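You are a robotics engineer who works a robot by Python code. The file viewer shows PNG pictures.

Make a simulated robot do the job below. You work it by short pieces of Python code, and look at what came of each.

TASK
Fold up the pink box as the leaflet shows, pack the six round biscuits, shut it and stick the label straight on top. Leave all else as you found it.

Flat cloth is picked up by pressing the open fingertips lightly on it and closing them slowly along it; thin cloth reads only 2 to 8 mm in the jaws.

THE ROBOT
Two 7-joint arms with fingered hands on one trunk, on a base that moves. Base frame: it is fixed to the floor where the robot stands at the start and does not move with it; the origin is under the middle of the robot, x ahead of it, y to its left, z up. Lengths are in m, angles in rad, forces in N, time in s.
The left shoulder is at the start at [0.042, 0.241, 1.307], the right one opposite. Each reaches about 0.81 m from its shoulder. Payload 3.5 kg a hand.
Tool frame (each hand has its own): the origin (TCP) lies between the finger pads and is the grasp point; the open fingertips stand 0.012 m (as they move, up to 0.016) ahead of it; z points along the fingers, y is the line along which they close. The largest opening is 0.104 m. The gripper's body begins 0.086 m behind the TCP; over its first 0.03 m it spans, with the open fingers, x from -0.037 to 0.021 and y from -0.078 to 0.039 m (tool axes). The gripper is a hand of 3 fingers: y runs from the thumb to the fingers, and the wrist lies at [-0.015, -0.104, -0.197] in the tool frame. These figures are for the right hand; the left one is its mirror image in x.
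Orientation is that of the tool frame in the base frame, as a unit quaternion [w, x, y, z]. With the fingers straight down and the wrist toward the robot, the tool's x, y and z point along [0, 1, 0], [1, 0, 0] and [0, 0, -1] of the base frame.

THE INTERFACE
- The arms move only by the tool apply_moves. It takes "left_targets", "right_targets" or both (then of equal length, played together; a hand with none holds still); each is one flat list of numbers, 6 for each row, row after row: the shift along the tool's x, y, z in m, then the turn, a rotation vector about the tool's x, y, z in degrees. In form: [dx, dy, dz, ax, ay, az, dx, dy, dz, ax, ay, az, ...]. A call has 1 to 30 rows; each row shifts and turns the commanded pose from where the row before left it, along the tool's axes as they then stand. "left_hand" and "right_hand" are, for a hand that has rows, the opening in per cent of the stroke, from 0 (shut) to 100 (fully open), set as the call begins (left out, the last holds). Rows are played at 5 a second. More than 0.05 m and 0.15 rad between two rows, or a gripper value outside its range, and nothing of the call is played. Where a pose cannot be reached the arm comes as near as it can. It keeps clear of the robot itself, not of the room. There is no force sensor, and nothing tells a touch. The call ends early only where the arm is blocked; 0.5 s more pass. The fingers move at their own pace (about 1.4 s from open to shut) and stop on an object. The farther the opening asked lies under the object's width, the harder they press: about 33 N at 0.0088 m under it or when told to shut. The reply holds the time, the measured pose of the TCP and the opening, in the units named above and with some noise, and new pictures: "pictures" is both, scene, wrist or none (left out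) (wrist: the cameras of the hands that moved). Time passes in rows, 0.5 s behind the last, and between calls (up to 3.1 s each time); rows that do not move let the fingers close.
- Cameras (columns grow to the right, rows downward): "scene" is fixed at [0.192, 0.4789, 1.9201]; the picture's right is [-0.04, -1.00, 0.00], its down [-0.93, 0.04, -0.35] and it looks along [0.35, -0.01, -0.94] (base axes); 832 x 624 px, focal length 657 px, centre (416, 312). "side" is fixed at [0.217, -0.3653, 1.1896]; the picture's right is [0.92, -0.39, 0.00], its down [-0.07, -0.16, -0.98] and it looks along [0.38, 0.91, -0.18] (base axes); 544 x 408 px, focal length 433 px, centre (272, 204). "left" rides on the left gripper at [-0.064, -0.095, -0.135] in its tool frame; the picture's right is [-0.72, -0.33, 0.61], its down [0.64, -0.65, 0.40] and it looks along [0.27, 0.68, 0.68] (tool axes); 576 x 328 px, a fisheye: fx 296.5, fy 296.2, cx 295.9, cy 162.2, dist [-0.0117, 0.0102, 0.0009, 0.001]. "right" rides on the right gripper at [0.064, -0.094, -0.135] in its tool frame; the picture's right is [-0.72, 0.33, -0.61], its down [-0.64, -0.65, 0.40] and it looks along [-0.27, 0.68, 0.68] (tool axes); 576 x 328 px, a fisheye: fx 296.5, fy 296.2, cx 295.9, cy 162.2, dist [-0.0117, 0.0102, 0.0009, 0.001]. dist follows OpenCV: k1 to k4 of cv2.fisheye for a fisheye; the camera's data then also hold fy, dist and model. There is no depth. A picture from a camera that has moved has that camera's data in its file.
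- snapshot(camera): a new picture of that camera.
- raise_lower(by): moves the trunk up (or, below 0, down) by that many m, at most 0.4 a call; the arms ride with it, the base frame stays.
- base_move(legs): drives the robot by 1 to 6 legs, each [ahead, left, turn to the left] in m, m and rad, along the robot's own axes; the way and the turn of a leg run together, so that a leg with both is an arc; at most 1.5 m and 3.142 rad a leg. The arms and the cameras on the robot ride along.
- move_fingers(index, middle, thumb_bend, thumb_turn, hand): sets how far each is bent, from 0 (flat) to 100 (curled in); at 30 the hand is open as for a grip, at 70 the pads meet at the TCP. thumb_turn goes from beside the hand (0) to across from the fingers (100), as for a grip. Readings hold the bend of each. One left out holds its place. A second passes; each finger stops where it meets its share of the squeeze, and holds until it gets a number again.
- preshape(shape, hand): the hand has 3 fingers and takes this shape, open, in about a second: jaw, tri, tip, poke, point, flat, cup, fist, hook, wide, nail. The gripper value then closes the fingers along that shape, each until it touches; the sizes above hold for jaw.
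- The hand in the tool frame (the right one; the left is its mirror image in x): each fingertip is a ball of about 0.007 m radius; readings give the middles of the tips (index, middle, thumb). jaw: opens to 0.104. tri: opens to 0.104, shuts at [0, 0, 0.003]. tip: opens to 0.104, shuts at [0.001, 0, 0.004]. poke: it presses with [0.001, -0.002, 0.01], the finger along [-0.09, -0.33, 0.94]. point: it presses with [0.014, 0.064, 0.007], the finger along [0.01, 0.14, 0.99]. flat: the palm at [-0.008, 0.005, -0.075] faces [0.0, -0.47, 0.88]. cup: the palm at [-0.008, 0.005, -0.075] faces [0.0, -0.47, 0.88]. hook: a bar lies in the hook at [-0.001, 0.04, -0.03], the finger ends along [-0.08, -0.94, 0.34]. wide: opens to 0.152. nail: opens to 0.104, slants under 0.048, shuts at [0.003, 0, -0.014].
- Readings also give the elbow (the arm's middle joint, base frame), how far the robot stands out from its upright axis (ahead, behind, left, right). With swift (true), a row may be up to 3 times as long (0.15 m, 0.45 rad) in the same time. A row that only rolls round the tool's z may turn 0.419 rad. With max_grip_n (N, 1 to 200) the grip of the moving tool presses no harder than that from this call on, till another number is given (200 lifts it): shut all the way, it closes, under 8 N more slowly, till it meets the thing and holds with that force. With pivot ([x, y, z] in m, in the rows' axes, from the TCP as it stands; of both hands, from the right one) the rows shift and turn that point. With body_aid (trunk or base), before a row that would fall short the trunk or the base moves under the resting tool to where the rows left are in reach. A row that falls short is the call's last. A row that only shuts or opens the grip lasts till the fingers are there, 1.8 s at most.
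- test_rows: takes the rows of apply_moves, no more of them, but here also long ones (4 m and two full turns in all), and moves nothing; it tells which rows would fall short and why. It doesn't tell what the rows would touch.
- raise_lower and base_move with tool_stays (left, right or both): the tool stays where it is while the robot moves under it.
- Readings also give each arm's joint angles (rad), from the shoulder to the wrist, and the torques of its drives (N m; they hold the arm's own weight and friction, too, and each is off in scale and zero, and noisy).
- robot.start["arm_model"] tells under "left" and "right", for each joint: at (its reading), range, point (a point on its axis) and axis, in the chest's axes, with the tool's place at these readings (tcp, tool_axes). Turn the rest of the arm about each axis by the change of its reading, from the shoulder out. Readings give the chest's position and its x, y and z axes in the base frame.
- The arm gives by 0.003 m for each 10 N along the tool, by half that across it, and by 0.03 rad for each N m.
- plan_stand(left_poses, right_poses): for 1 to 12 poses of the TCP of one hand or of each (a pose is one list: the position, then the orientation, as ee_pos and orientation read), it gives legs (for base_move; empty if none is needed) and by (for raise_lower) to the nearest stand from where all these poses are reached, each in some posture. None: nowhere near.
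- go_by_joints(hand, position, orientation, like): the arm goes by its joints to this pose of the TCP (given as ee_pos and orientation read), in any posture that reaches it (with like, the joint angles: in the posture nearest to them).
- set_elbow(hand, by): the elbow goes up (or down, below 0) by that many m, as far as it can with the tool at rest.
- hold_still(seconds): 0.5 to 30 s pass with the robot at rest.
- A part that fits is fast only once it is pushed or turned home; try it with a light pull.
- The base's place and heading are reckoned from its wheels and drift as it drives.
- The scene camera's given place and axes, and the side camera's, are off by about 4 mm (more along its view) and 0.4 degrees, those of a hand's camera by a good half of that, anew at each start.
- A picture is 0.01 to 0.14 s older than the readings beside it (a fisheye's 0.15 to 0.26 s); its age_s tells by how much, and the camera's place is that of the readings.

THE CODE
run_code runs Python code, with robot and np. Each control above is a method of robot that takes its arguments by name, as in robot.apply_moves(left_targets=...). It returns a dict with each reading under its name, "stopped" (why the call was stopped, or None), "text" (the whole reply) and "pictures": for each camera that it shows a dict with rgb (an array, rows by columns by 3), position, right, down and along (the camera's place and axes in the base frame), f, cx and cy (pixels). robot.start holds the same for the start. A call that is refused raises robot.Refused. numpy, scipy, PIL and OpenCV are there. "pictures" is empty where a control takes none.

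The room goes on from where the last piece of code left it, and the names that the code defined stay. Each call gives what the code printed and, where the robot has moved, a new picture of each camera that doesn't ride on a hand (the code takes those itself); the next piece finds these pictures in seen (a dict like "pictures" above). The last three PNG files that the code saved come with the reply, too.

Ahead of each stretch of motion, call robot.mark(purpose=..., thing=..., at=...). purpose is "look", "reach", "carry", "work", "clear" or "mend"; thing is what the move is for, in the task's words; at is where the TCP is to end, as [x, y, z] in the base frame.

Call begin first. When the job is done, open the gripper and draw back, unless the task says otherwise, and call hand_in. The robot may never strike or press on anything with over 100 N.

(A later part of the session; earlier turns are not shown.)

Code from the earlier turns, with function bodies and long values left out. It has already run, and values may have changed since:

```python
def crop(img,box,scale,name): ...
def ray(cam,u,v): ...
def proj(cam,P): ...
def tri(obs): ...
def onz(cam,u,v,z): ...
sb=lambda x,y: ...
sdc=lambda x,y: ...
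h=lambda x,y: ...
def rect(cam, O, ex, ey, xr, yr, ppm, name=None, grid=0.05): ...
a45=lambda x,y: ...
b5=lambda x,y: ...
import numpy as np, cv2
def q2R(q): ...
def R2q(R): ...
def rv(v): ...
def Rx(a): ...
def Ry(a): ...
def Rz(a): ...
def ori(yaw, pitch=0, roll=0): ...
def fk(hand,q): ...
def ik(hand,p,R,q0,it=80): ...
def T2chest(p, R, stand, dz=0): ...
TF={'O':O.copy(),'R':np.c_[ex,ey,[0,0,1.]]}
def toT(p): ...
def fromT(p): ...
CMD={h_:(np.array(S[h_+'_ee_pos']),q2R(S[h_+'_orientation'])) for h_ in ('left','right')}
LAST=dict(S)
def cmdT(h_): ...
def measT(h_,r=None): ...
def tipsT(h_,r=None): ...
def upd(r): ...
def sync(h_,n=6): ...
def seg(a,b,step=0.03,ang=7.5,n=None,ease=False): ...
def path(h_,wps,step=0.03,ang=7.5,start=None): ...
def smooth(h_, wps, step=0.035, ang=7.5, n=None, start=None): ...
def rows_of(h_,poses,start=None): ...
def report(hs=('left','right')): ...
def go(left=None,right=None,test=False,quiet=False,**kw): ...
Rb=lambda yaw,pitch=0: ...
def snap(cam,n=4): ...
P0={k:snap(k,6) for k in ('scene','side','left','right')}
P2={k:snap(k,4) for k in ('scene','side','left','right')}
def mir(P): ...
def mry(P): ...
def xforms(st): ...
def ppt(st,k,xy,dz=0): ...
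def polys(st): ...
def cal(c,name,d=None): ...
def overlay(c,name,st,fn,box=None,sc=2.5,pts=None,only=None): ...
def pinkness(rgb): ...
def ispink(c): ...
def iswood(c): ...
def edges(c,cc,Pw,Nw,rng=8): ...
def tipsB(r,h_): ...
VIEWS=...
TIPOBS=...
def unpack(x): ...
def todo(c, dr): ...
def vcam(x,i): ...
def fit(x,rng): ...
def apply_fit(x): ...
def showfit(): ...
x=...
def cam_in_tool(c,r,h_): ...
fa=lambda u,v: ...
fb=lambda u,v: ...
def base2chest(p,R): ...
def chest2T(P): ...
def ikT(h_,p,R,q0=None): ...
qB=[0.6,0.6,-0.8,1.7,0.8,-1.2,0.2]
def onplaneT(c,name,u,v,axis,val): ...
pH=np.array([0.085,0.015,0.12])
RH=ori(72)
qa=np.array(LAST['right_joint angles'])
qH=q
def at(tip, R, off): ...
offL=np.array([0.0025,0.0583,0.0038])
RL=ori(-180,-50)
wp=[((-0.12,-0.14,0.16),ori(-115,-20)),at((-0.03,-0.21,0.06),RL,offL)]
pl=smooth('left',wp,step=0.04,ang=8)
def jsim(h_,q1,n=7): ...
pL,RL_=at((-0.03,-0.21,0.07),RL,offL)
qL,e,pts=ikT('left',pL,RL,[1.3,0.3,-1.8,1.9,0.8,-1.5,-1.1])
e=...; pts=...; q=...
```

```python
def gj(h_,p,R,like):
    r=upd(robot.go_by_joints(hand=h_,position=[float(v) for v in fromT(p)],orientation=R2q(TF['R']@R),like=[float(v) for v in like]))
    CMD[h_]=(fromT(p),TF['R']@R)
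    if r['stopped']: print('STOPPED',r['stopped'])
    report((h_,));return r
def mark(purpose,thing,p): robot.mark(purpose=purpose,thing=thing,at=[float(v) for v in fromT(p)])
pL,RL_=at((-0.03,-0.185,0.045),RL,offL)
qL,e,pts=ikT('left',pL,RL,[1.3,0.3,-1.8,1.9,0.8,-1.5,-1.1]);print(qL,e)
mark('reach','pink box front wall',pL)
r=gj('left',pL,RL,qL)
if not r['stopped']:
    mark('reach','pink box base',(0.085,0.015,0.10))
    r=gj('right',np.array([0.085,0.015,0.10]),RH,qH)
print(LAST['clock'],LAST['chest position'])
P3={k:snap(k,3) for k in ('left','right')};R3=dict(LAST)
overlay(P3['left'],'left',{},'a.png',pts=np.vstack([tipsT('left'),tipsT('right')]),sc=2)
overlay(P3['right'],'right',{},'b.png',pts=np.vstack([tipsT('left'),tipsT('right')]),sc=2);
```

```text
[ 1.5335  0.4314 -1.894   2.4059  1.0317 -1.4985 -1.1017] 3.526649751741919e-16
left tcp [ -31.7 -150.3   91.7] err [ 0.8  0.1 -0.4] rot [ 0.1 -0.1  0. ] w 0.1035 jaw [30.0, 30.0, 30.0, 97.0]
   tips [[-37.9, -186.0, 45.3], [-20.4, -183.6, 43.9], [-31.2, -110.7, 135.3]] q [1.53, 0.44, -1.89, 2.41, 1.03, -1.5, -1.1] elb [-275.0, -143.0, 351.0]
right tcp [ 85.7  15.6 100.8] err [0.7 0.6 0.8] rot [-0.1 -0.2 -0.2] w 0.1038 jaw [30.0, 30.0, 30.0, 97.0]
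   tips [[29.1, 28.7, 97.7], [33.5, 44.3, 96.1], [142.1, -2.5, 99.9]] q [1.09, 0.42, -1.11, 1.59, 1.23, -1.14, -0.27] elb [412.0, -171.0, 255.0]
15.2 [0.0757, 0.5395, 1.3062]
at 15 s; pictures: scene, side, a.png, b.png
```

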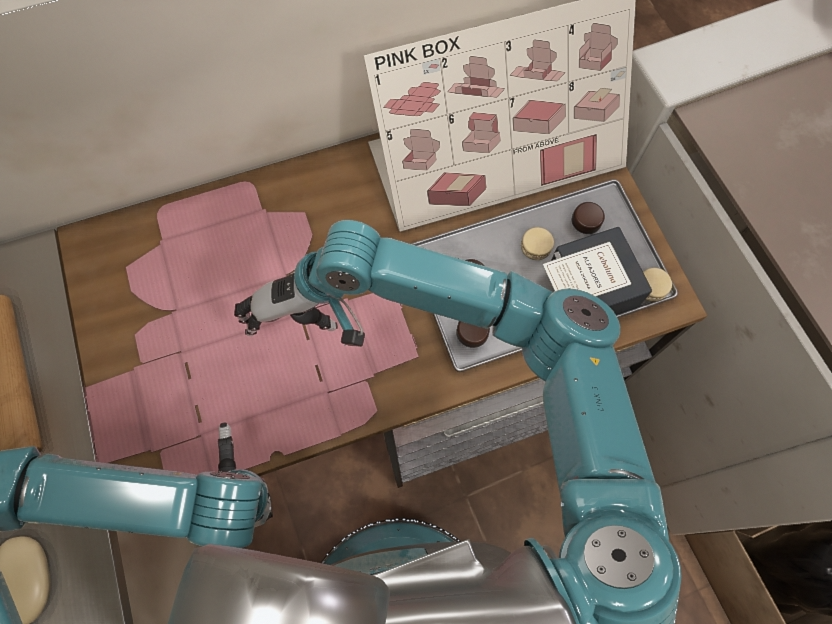

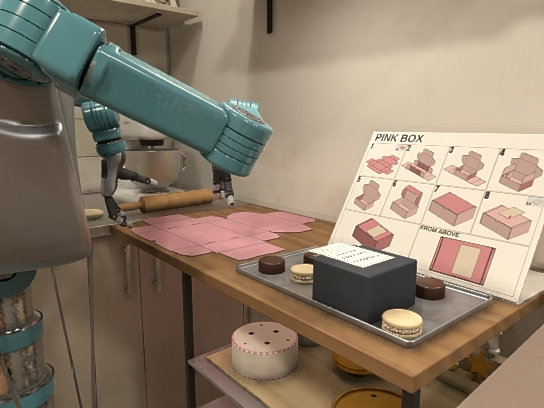

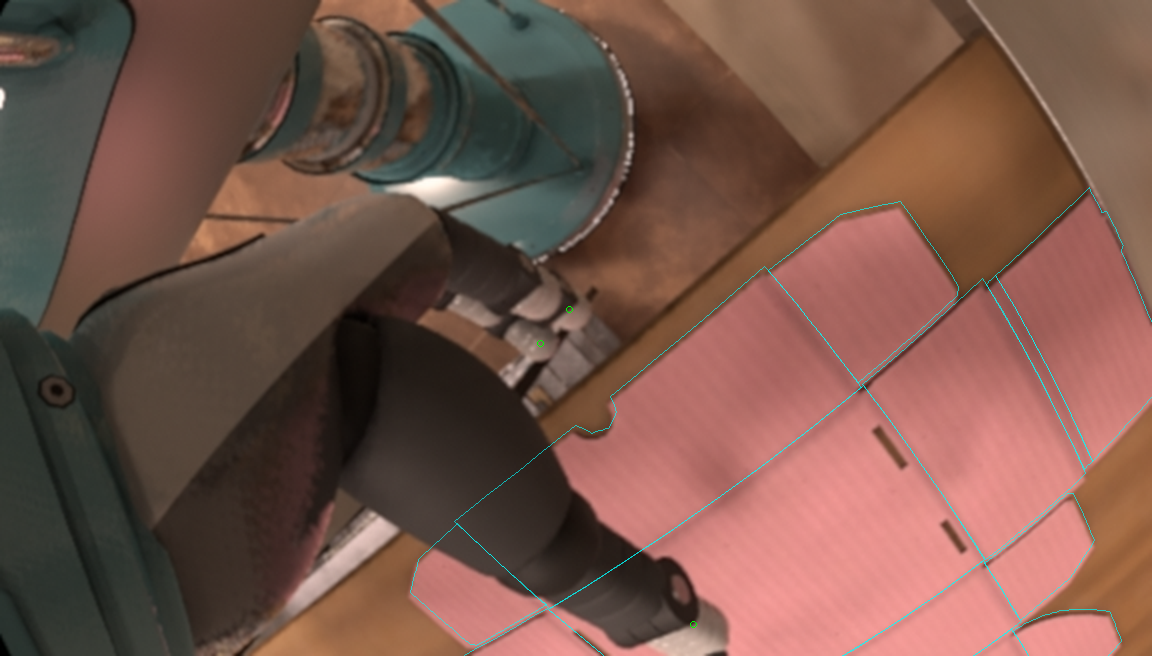

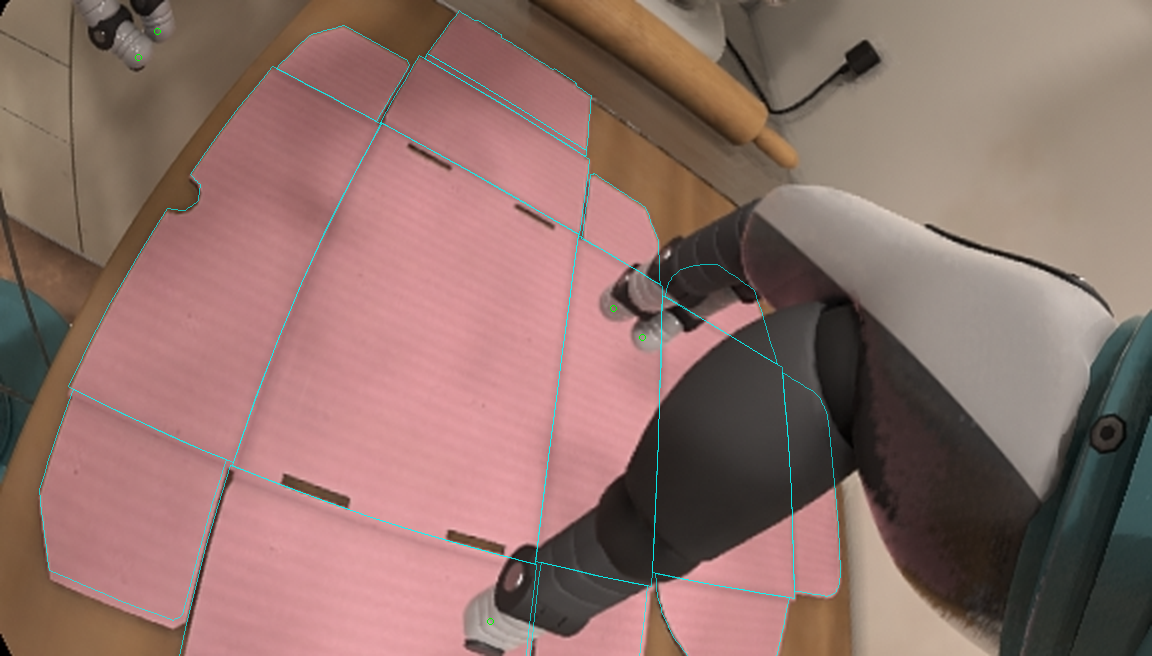

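```python
VIEWS+= [('left',P3['left'],1),('right',P3['right'],1)]
TIPOBS.append(('right',P3['right'],1,tipsB(R3,'left')[:2],[(158/2-.5,27/2-.5),(137/2-.5,54/2-.5)]))
x=np.r_[x,np.zeros(12)]
for rng in (6,4,3): x,pr,sdv=fit(x,rng)
showfit();old=dict(TF);apply_fit(x);print(pr[len(VIEWS)+4].round(1))
report()
# nail close-up of the left fingers from the right camera
overlay(P3['right'],'right',None,'a.png',box=(20,0,110,50),sc=12,pts=tipsT('left'))
# table edge
for u,v in [(110,525),(706,316)]: print(onplaneT(P0['scene'],'scene',u,v,2,-0.0015))
for u,v in [(975/2,32/2),(640/2,318/2),(330/2,612/2)]: print(onplaneT(P3['left'],'left',u,v,2,-0.0015))
```

```text
[(178, 0.14), (129, 0.28), (91, 0.13), (112, 0.23), (74, 0.18), (68, 0.15), (101, 0.2), (6, 0.81), (6, 1.91), (6, 0.8), (6, 0.4), (4, 0.65), (4, 0.14), (6, 0.51), (6, 0.35), (6, 0.82), (6, 0.5), (42, 0.31)]
T [-3.9447  1.3541  0.1965 -6.4056 -0.1164] +- [0.4945 0.5301 0.7529 1.9068 2.0774] drift [ 1.1869  2.3273 -1.1085]
scene [-1.7237  2.7715 -0.8581 -0.1381  0.4074  6.6136]
side [ 0.4992 -2.1567  2.2703 -2.7848  2.4589 -1.2591]
left [-0.4621 -0.8463  3.856   1.6292  5.171  -3.5829]
right [-0.1476  1.0718  3.5325 -0.6082  2.3943  0.3591]
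[-0.7  0.9  0.2  0.5]
left tcp [ -34.1 -151.8   91.7] err [ 0.9  0.  -0.6] rot [ 0.  -0.1  0.2] w 0.1035 jaw [30.0, 30.0, 30.0, 97.0]
   tips [[-40.3, -187.5, 45.3], [-22.8, -185.1, 43.9], [-33.6, -112.2, 135.2]] q [1.53, 0.44, -1.89, 2.4, 1.03, -1.5, -1.11] elb [-278.0, -144.0, 353.0]
right tcp [ 83.7  14.  101. ] err [0.7 0.6 0.8] rot [-0.1 -0.2 -0.2] w 0.1038 jaw [30.0, 30.0, 30.0, 97.0]
   tips [[27.1, 27.2, 97.9], [31.5, 42.8, 96.3], [140.0, -4.3, 100.1]] q [1.09, 0.42, -1.11, 1.59, 1.23, -1.14, -0.27] elb [409.0, -174.0, 256.0]
[-0.2557 -0.1553 -0.0015]
[ 0.7225 -0.156  -0.0015]
[-0.2515 -0.1584 -0.0015]
[-0.0478 -0.162  -0.0015]
[ 0.2349 -0.1458 -0.0015]
at 15 s; pictures: a.png
```

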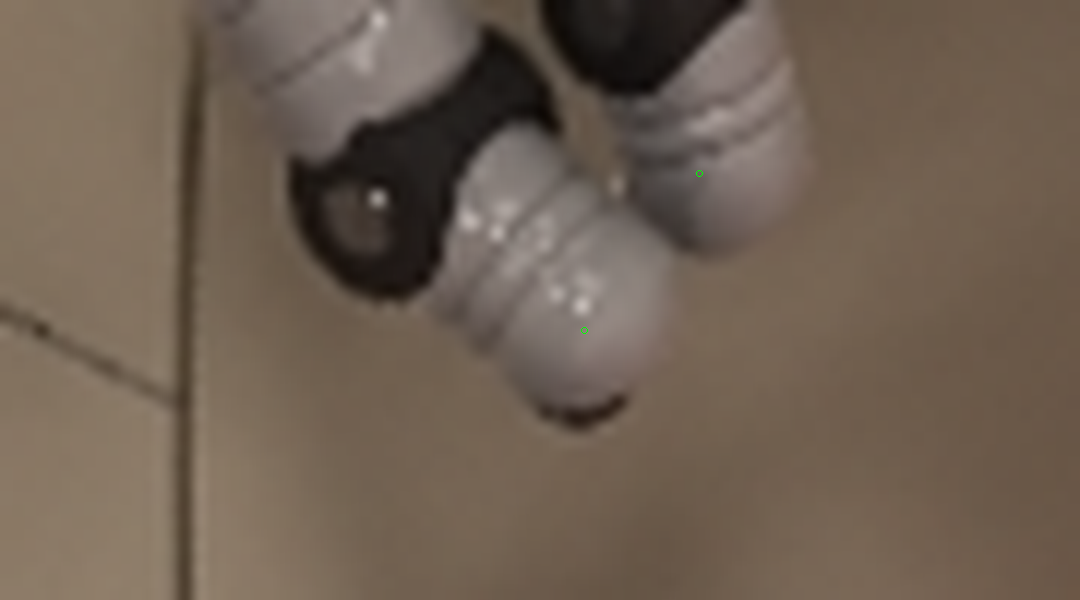

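```python
mark('reach','pink box base',(0.075,0.018,0.011))
RH=ori(78,1)
r=go(right=path('right',[((0.075,0.018,0.018),RH)],step=0.025),right_hand=80)
print(LAST['right_fingertips'],LAST['right_joint torques'])
```

```text
right tcp [73.4 18.6 17.7] err [-1.6  0.6 -0.3] rot [-0.   0.3  0.1] w 0.0816 jaw [40.0, 38.0, 39.0, 99.0]
   tips [[27.1, 22.7, 14.6], [27.8, 39.6, 14.5], [117.3, 9.2, 12.3]] q [0.98, 0.34, -1.14, 1.35, 1.29, -1.01, -0.59] elb [377.0, -184.0, 227.0]
[[0.0056, 0.0461, 0.0041], [-0.0111, 0.0489, 0.0043], [0.0001, -0.045, 0.0044]] [12.93, -0.05, 5.17, 3.75, 0.38, 0.58, 0.0]
at 16 s; pictures: scene, side
```

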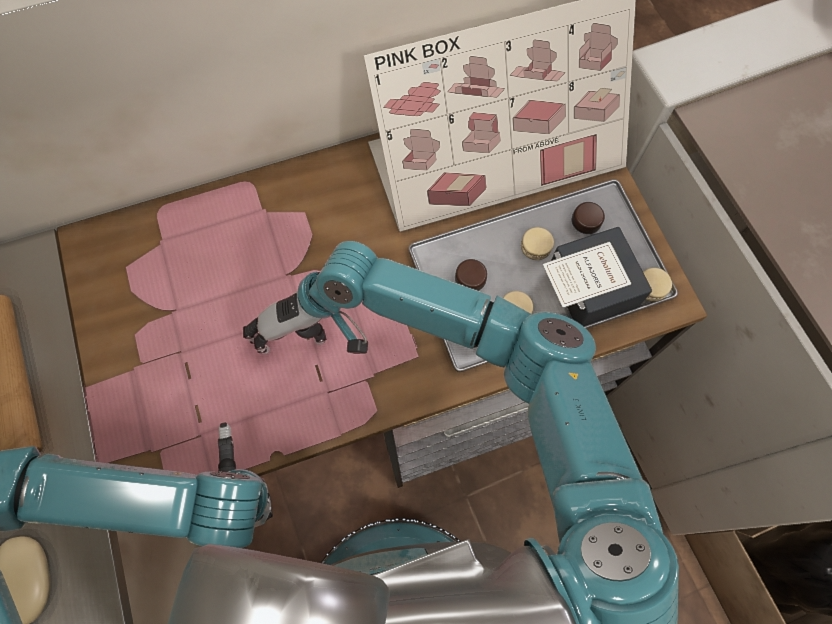

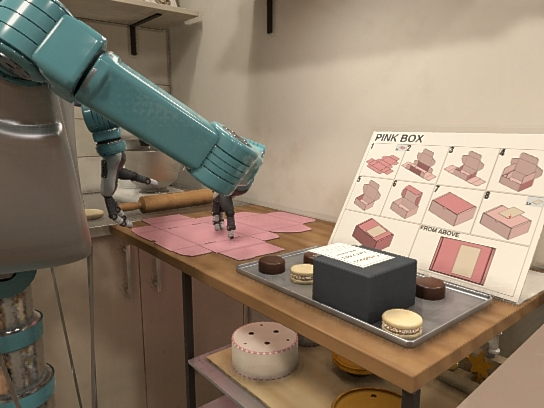

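```python
def force(h_,tq0,tq1=None):
    q=LAST[h_+'_joint angles'];p,R,pts,axs=fk(h_,q);Jv=np.cross(axs,p-pts)
    d=np.array(tq1 or LAST[h_+'_joint torques'])-tq0;w=np.array([1,1,1,1.5,3,3,3])
    f=np.linalg.lstsq(Jv*w[:,None],d*w,rcond=None)[0]
    return (TF['R'].T@np.array(LAST['chest axes']).T@f).round(1)
tq0=np.array(LAST['right_joint torques'])
RH=ori(78,-0.3)
mark('work','hold pink box base',(0.075,0.018,0.0095))
r=go(right=path('right',[((0.075,0.018,0.0095),RH)],step=0.005))
print(LAST['right_fingertips'],LAST['right_joint torques'],force('right',tq0))
```

```text
right tcp [73.3 19.1 12.5] err [-1.7  1.1  3. ] rot [0.  0.5 0.2] w 0.0832 jaw [38.0, 39.0, 37.0, 99.0]
   tips [[25.1, 22.9, 9.3], [27.7, 39.9, 8.4], [122.4, 9.5, 8.2]] q [0.98, 0.32, -1.15, 1.33, 1.28, -1.02, -0.59] elb [381.0, -185.0, 225.0]
[[0.0061, 0.048, 0.0034], [-0.0111, 0.0489, 0.0043], [-0.0007, -0.05, 0.0041]] [10.18, 0.03, 3.9, 2.33, 0.26, 0.02, -0.11] [-0.3 -0.6 -5.5]
at 17 s; pictures: scene, side
```

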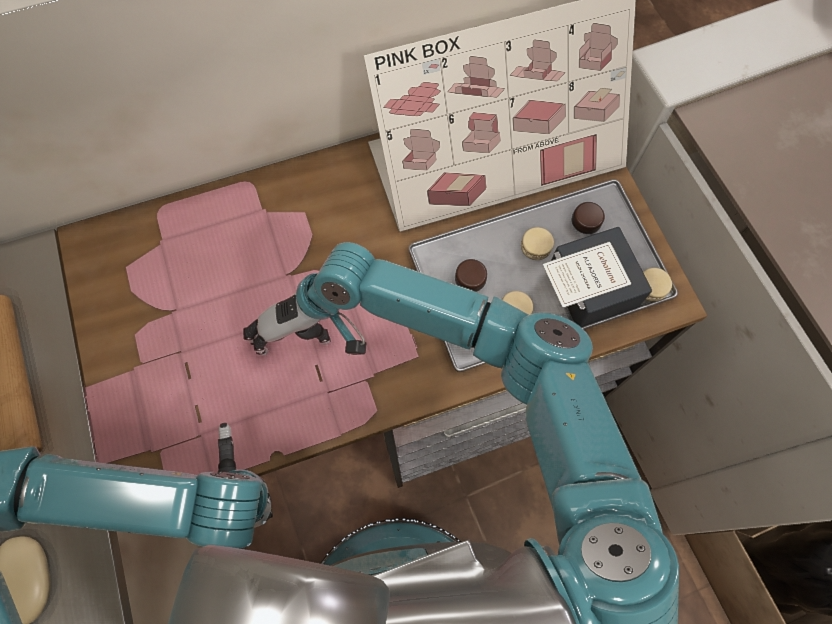

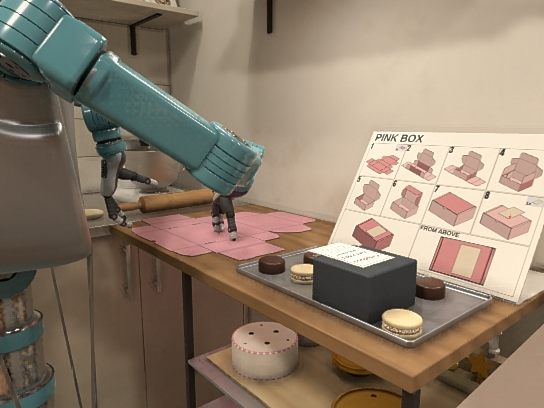

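```python
mark('work','slide pink box to the table edge',(0.075,-0.024,0.0095))
pr_=seg(cmdT('right'),((0.075,-0.024,0.0095),RH),n=7)
pl=smooth('left',[at((-0.03,-0.204,0.02),RL,offL),at((-0.03,-0.205,-0.014),RL,offL)],n=7)
r=go(left=pl,right=pr_)
print(force('right',tq0))
def look(cams,st,sc=2,n=2,only=None):
    out={}
    for i,k in enumerate(cams):
        out[k]=snap(k,n)
        box={'scene':(60,150,460,550),'side':(90,100,330,290)}.get(k)
        overlay(out[k],k,st,'abc'[i]+'.png',box=box,sc={'scene':2.4,'side':4.2}.get(k,sc),only=only)
    return out
ST={'y':-42}
PV=look(['left','right'],ST)
```

```text
left tcp [ -32.4 -169.8   34.1] err [0.1 0.7 1. ] rot [ 0.  -0.1  0. ] w 0.1035 jaw [30.0, 30.0, 30.0, 97.0]
   tips [[-38.7, -205.5, -12.3], [-21.2, -203.2, -13.7], [-32.0, -130.2, 77.6]] q [1.39, 0.39, -2.02, 2.34, 0.82, -1.47, -1.05] elb [-268.0, -150.0, 316.0]
right tcp [ 72.  -21.7  12.9] err [-3.   2.3  3.4] rot [ 0.2  0.7 -0. ] w 0.0839 jaw [38.0, 38.0, 37.0, 99.0]
   tips [[23.8, -17.6, 9.9], [26.3, -0.4, 9.6], [121.0, -31.4, 8.4]] q [0.92, 0.4, -1.17, 1.54, 1.18, -1.01, -0.44] elb [400.0, -198.0, 215.0]
[-0.2 -2.6 -6.1]
at 19 s; pictures: scene, side, a.png, b.png
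```

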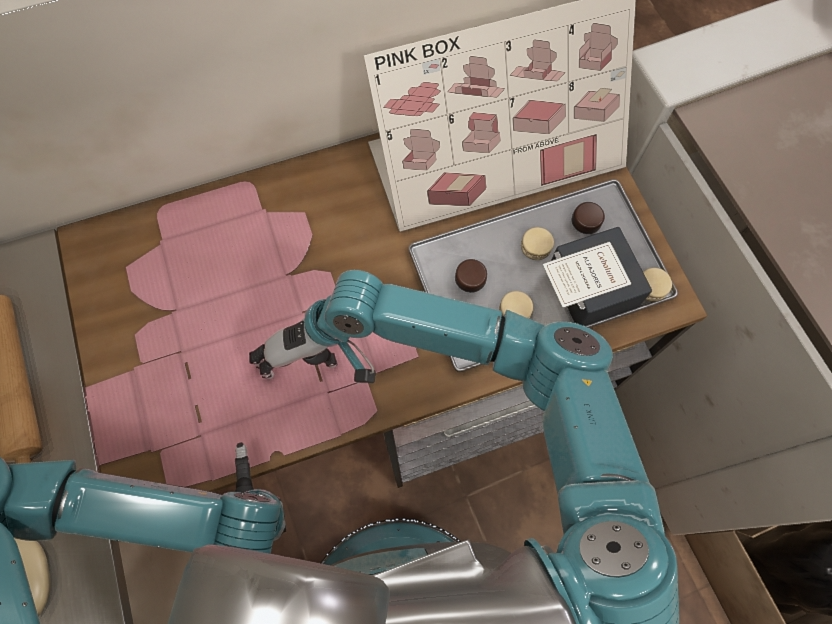

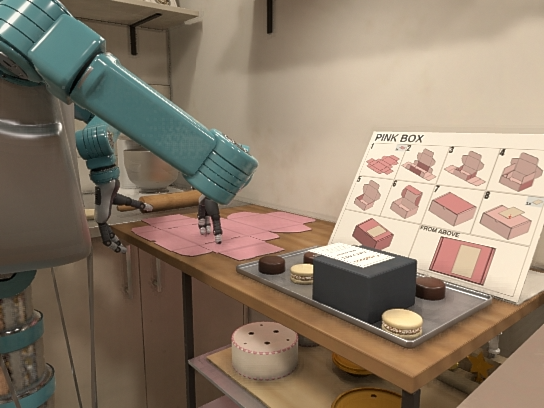

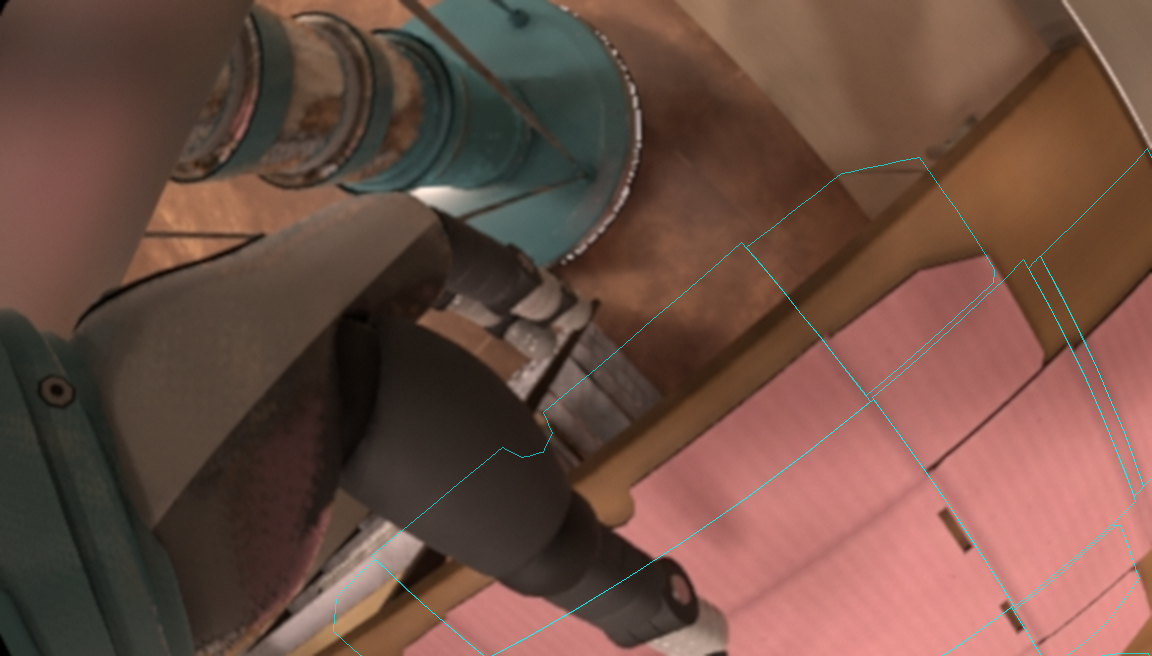

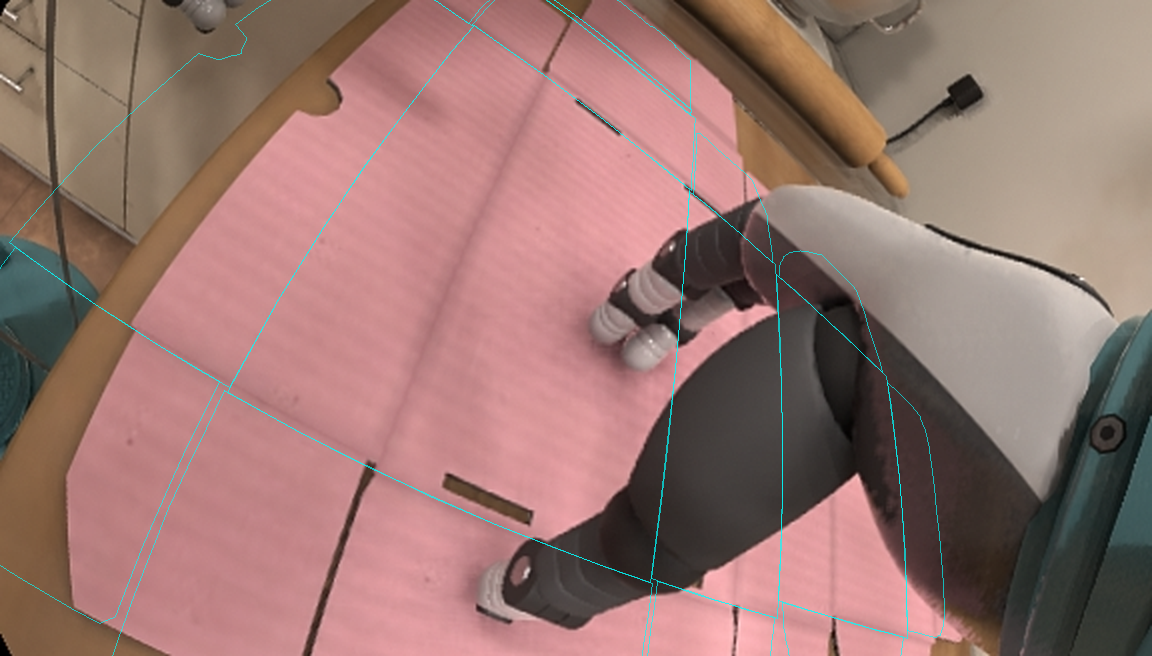

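```python
mark('mend','slide pink box to the table edge',(0.11,0.015,0.0))
r=upd(robot.preshape(shape='wide',hand='right'))
print(LAST['right_fingertips'],LAST['right_bend'])
report(('right',))
t=np.array(LAST['right_fingertips'])
print(force('right',tq0))
```

```text
[[0.0057, 0.0828, -0.0139], [-0.0101, 0.0807, -0.0115], [-0.0013, -0.083, -0.0126]] [15.0, 18.0, 0.0, 100.0]
right tcp [ 74.8 -23.    9. ] err [-0.2  1.  -0.5] rot [-0.2  0.2  0.2] w 0.1482 wide [15.0, 18.0, 0.0, 100.0]
   tips [[-7.4, -11.6, 22.8], [-2.1, 3.4, 20.3], [156.3, -38.7, 21.7]] q [0.92, 0.4, -1.17, 1.54, 1.18, -1.01, -0.44] elb [400.0, -198.0, 215.0]
[-1.2  0.6 -2.1]
at 20 s; pictures: scene, side
```

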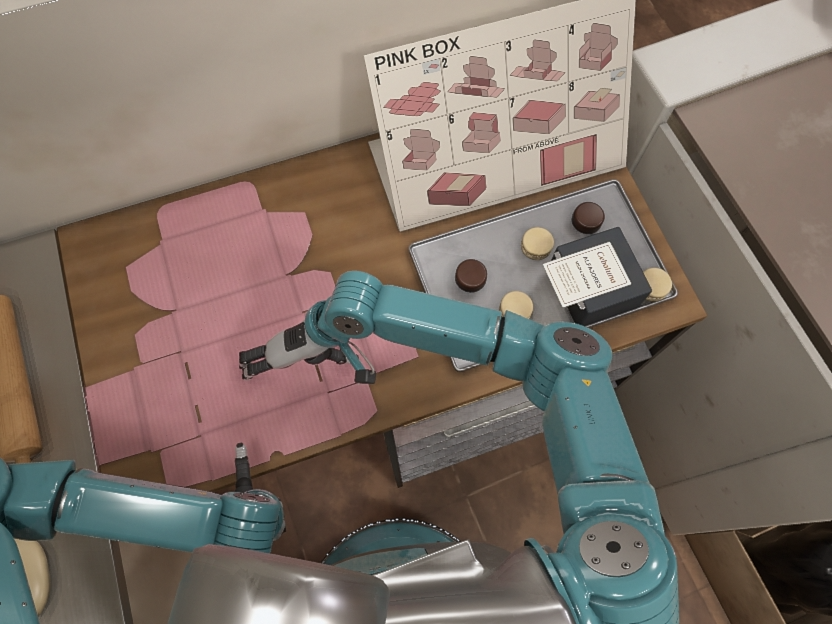

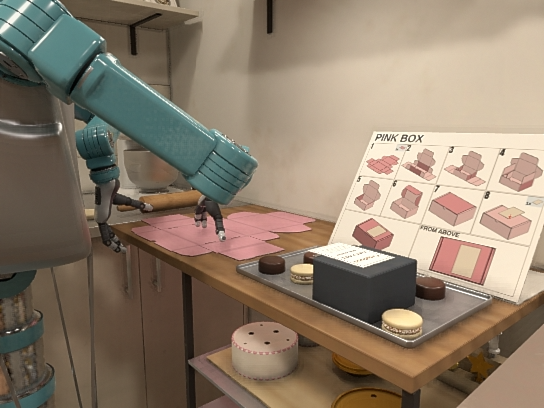

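```python
RH=ori(82,0)
r=go(right=smooth('right',[((0.105,0.018,0.003),RH)],step=0.015)+seg(((0.105,0.018,0.003),RH),((0.105,0.018,-0.009),RH),n=3))
print(force('right',tq0))
r=go(right=seg(cmdT('right'),((0.105,-0.024,-0.009),RH),n=7))
print(force('right',tq0))
PV=look(['left'],ST)
```

```text
right tcp [104.1  18.1  -6.8] err [-0.9  0.1  2.2] rot [ 0.3  0.3 -0. ] w 0.1516 wide [14.0, 15.0, 0.0, 100.0]
   tips [[21.4, 23.9, 7.5], [22.3, 40.6, 7.7], [187.4, 5.9, 7.8]] q [0.95, 0.37, -1.13, 1.29, 1.36, -1.02, -0.78] elb [393.0, -196.0, 220.0]
[-0.2 -0.8 -3.7]
right tcp [103.6 -22.2  -7.2] err [-1.4  1.8  1.8] rot [ 0.4  0.4 -0. ] w 0.1518 wide [14.0, 16.0, 0.0, 100.0]
   tips [[20.9, -16.4, 7.3], [22.8, 0.3, 5.8], [186.9, -34.5, 7.3]] q [0.88, 0.46, -1.15, 1.51, 1.28, -1.0, -0.63] elb [415.0, -210.0, 211.0]
[ 0.7 -2.2 -4.8]
at 23 s; pictures: scene, side, a.png
```

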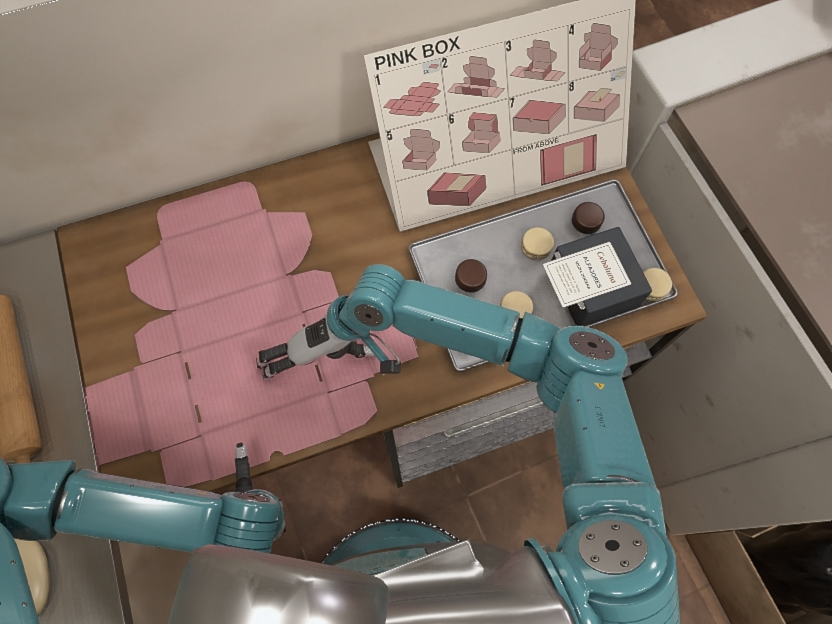

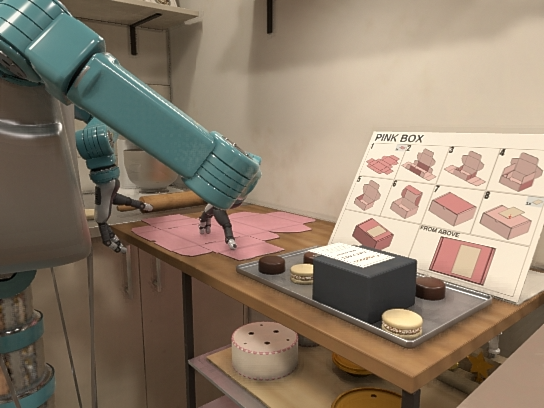

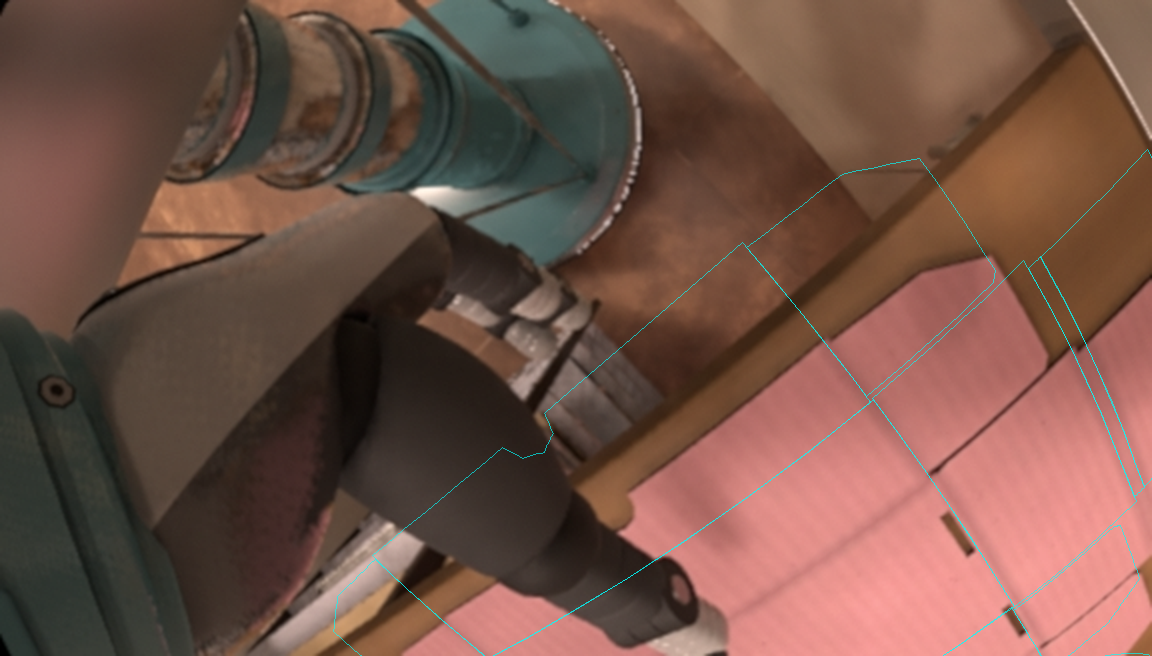

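```python
pT,RT=measT('left',R3);tp=tipsT('left',R3)[1]
f12=lambda u,v:(20+u/12-.5,v/12-.5)
for nm,uv,dx in [('DIP',(362,222),0.010),('tip',(584,318),0),('nail',(580,428),0)]:
    p=onplaneT(P3['right'],'right',*f12(*uv),0,tp[0]+dx);print(nm,((p-pT)@RT*1000).round(1),((p-tp)*1000).round(1))
c=snap('right',4);overlay(c,'right',None,'a.png',box=(0,0,576,328),sc=2,pts=tipsT('left'))
# card thickness: slot and slit close-up
crop(PV['left']['rgb'],(400,100,576,328),5,'b.png')
```

```text
DIP [ 21.2  59.2 -12.4] [ 10.  -14.1  10.4]
tip [11.2 57.3  4.3] [-0.  -0.2  1.1]
nail [11.2 64.7 11.6] [-0.   0.7 -9.2]
at 23 s; pictures: a.png, b.png
```

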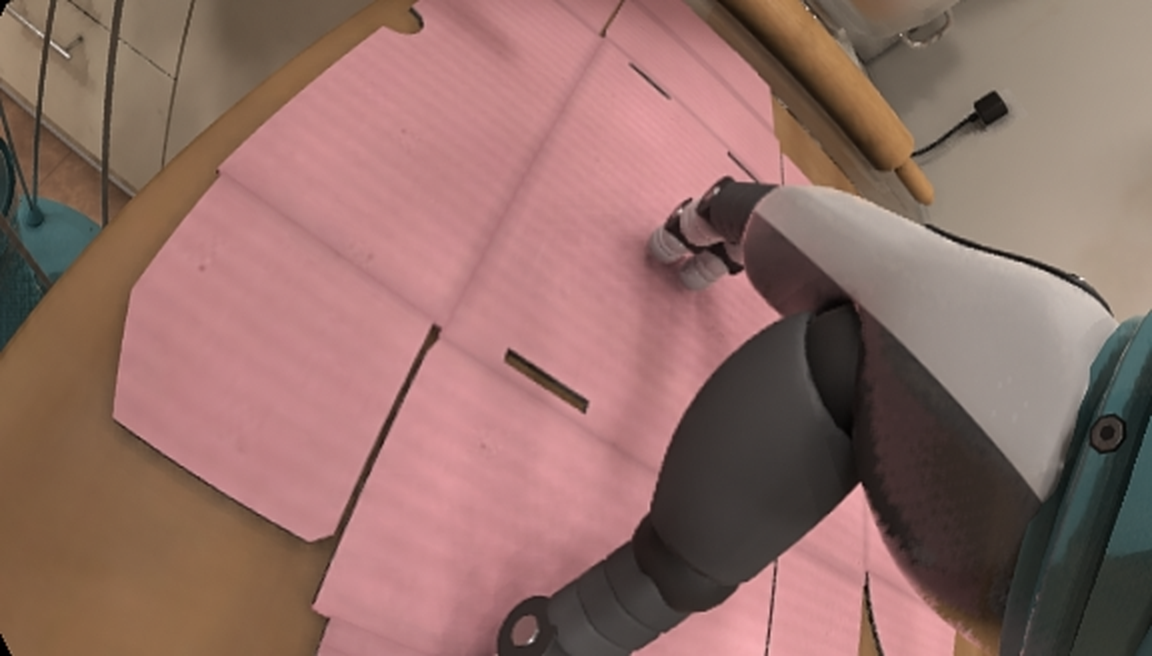

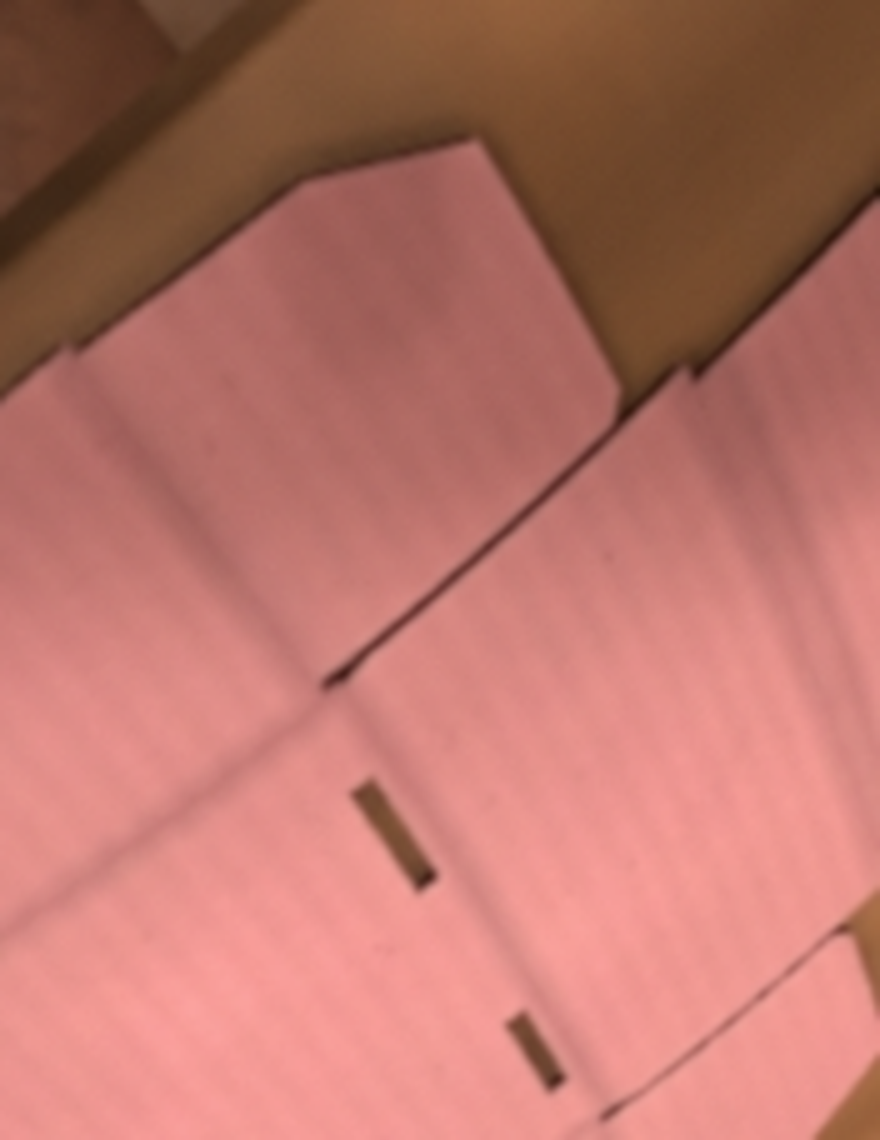

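```python
def nail(h_,i=1):
    return np.array(LAST[h_+'_fingertips'][i])+[0,0.0074,0.0073]
nL=nail('left');RL=ori(-180,-58)
mark('reach','pink box front wall',at((-0.028,-0.150,-0.003),RL,nL)[0])
pl=smooth('left',[at((-0.028,-0.19,0.004),ori(-180,-54),nL),at((-0.028,-0.155,0.008),RL,nL),at((-0.028,-0.1505,0.002),RL,nL)],n=8)
pr_=smooth('right',[((0.107,-0.018,-0.001),RH),((0.107,0.022,-0.001),RH),((0.107,0.028,-0.009),RH)],n=8)
r=go(left=pl,right=pr_)
tqL=np.array(LAST['left_joint torques'])
r=go(left=seg(cmdT('left'),at((-0.028,-0.1505,-0.003),RL,nL),n=2))
print(force('left',tqL),LAST['left_fingertips'])
c=snap('right',4);overlay(c,'right',None,'a.png',box=(100,0,300,100),sc=6,pts=tipsT('left'))
c=snap('left',4);overlay(c,'left',{},'b.png',box=(200,100,400,250),sc=5,pts=tipsT('left'));
```

```text
left tcp [ -39.1 -127.    64. ] err [ 0.1 -0.7 -0.1] rot [-0.1  0.  -0.1] w 0.1035 jaw [30.0, 30.0, 30.0, 97.0]
   tips [[-45.4, -156.0, 13.2], [-27.9, -153.5, 12.1], [-38.5, -93.7, 112.5]] q [1.47, 0.43, -2.01, 2.35, 0.77, -1.5, -1.08] elb [-276.0, -147.0, 338.0]
right tcp [105.5  28.3  -5.6] err [-1.5  0.3  3.4] rot [0.2 0.3 0.3] w 0.1517 wide [14.0, 16.0, 0.0, 100.0]
   tips [[22.8, 33.7, 8.8], [25.0, 49.5, 8.6], [188.9, 16.6, 9.0]] q [0.96, 0.35, -1.11, 1.23, 1.38, -1.04, -0.83] elb [385.0, -189.0, 220.0]
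left tcp [ -40.3 -126.3   58.3] err [-1.1  0.  -0.8] rot [-0.1  0.  -0.1] w 0.1035 jaw [30.0, 30.0, 30.0, 97.0]
   tips [[-46.7, -155.3, 7.5], [-29.2, -152.9, 6.4], [-39.8, -93.0, 106.8]] q [1.46, 0.43, -2.02, 2.34, 0.75, -1.49, -1.08] elb [-276.0, -147.0, 333.0]
[ 0.2 -0.4  0.3] [[-0.0063, 0.0585, 0.0024], [0.0112, 0.0581, 0.0051], [0.0005, -0.0588, 0.0024]]
at 26 s; pictures: scene, side, a.png, b.png
```

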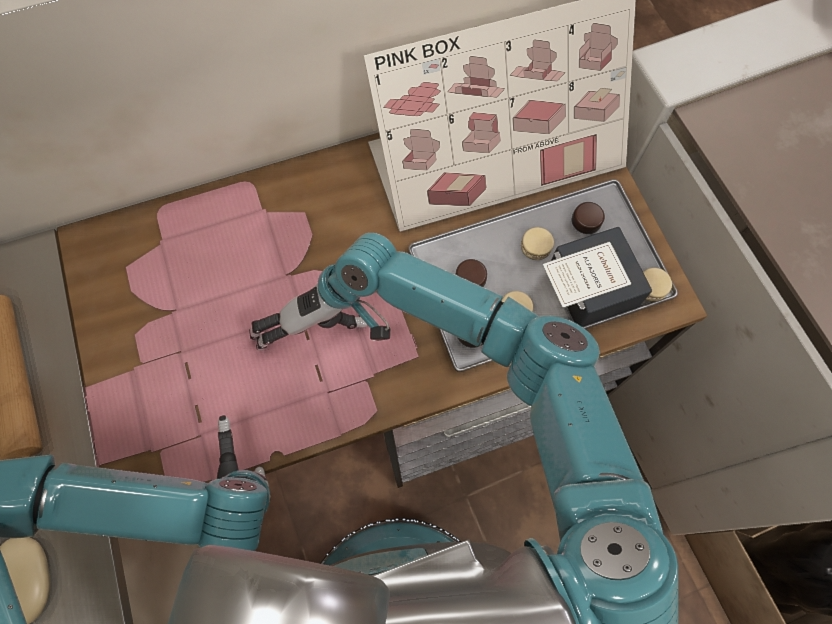

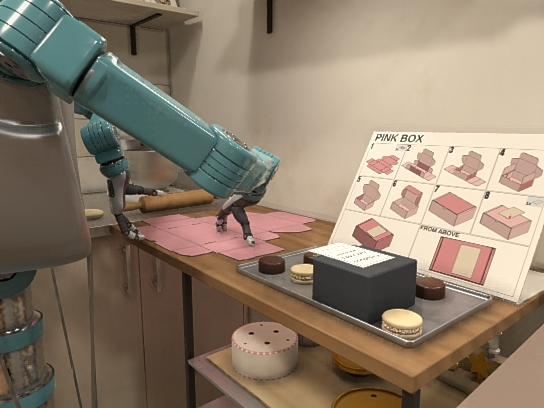

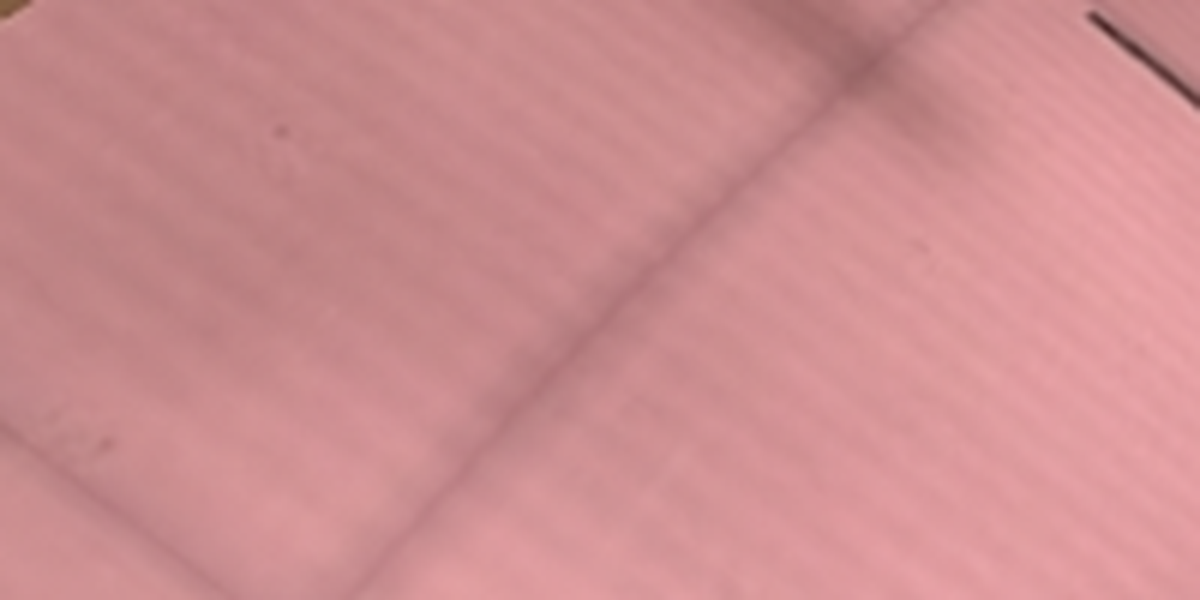

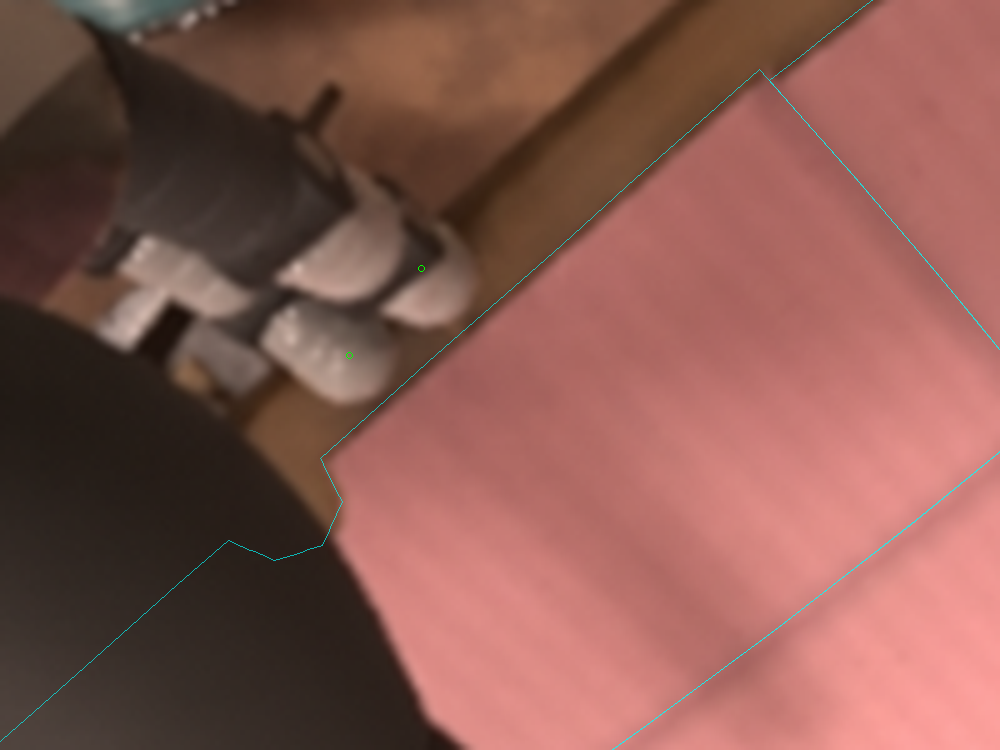

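```python
r=go(left=seg(cmdT('left'),at((-0.028,-0.149,-0.0062),RL,nL),n=2))
print(force('left',tqL),LAST['left_fingertips'])
```

```text
left tcp [ -39.4 -125.8   56.9] err [-0.2 -1.   1. ] rot [-0.   0.1 -0. ] w 0.1032 jaw [30.0, 30.0, 30.0, 97.0]
   tips [[-45.8, -154.8, 6.0], [-28.3, -152.3, 4.9], [-38.8, -92.6, 105.5]] q [1.46, 0.43, -2.02, 2.33, 0.75, -1.48, -1.08] elb [-277.0, -148.0, 331.0]
[ 0.9  1.6 -3.9] [[-0.0063, 0.0585, 0.0024], [0.0112, 0.0581, 0.0051], [0.0005, -0.0588, 0.0024]]
at 27 s; pictures: scene, side
```

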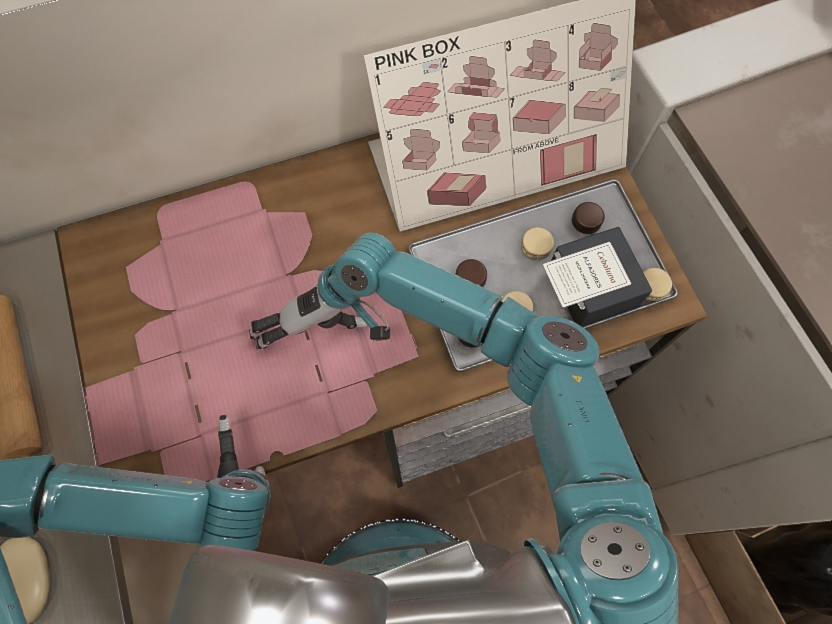

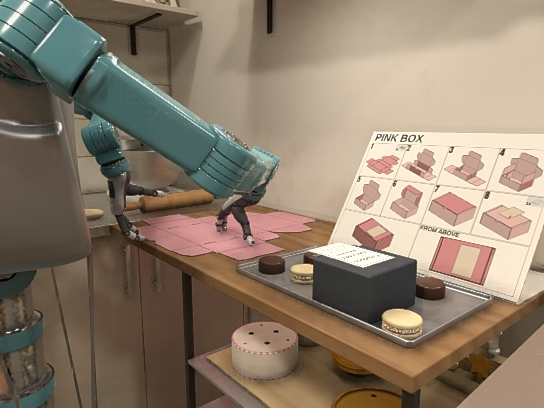

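```python
mark('work','fold pink box front wall',at((-0.028,-0.135,0.015),RL,nL)[0])
r=go(left=seg(cmdT('left'),at((-0.028,-0.1365,-0.0062),RL,nL),n=4))
print(force('left',tqL),LAST['left_fingertips'])
c=snap('left',3);overlay(c,'left',{},'a.png',box=(200,100,400,250),sc=4,pts=tipsT('left'))
def arcF(th,rho=0.0665,x=-0.028,zh=-0.002): 
    t=np.radians(th);return np.array([x,-0.07-rho*np.cos(t),zh+rho*np.sin(t)])
r=go(left=[at(arcF(t),RL,nL) for t in (0,4,9,15)])
print(force('left',tqL),LAST['left_fingertips'])
c=snap('left',3);overlay(c,'left',{},'b.png',box=(200,100,400,250),sc=4,pts=tipsT('left'))
c=snap('right',3);overlay(c,'right',{},'c.png',sc=2);
```

```text
left tcp [ -40.3 -115.2   56.9] err [-1.1 -2.9  1. ] rot [-0.7 -0.1 -0.4] w 0.1027 jaw [32.0, 30.0, 30.0, 97.0]
   tips [[-47.4, -140.9, 8.5], [-29.4, -144.6, 4.2], [-39.6, -81.5, 105.1]] q [1.47, 0.44, -2.01, 2.3, 0.78, -1.45, -1.12] elb [-279.0, -147.0, 338.0]
[ 0.4  4.9 -3.3] [[-0.007, 0.0546, 0.0045], [0.011, 0.0602, 0.0038], [0.0005, -0.0588, 0.0024]]
left tcp [ -39.8 -108.7   77. ] err [-0.6  1.3 -0.3] rot [-0.1  0.1 -0.1] w 0.1026 jaw [31.0, 31.0, 30.0, 97.0]
   tips [[-45.8, -137.1, 26.0], [-28.8, -135.8, 26.4], [-39.1, -75.5, 125.6]] q [1.51, 0.45, -1.97, 2.33, 0.83, -1.47, -1.13] elb [-282.0, -143.0, 350.0]
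[0.4 0.3 0. ] [[-0.0058, 0.0583, 0.003], [0.0112, 0.0572, 0.0039], [0.0005, -0.0588, 0.0024]]
at 29 s; pictures: scene, side, a.png, b.png, c.png
```

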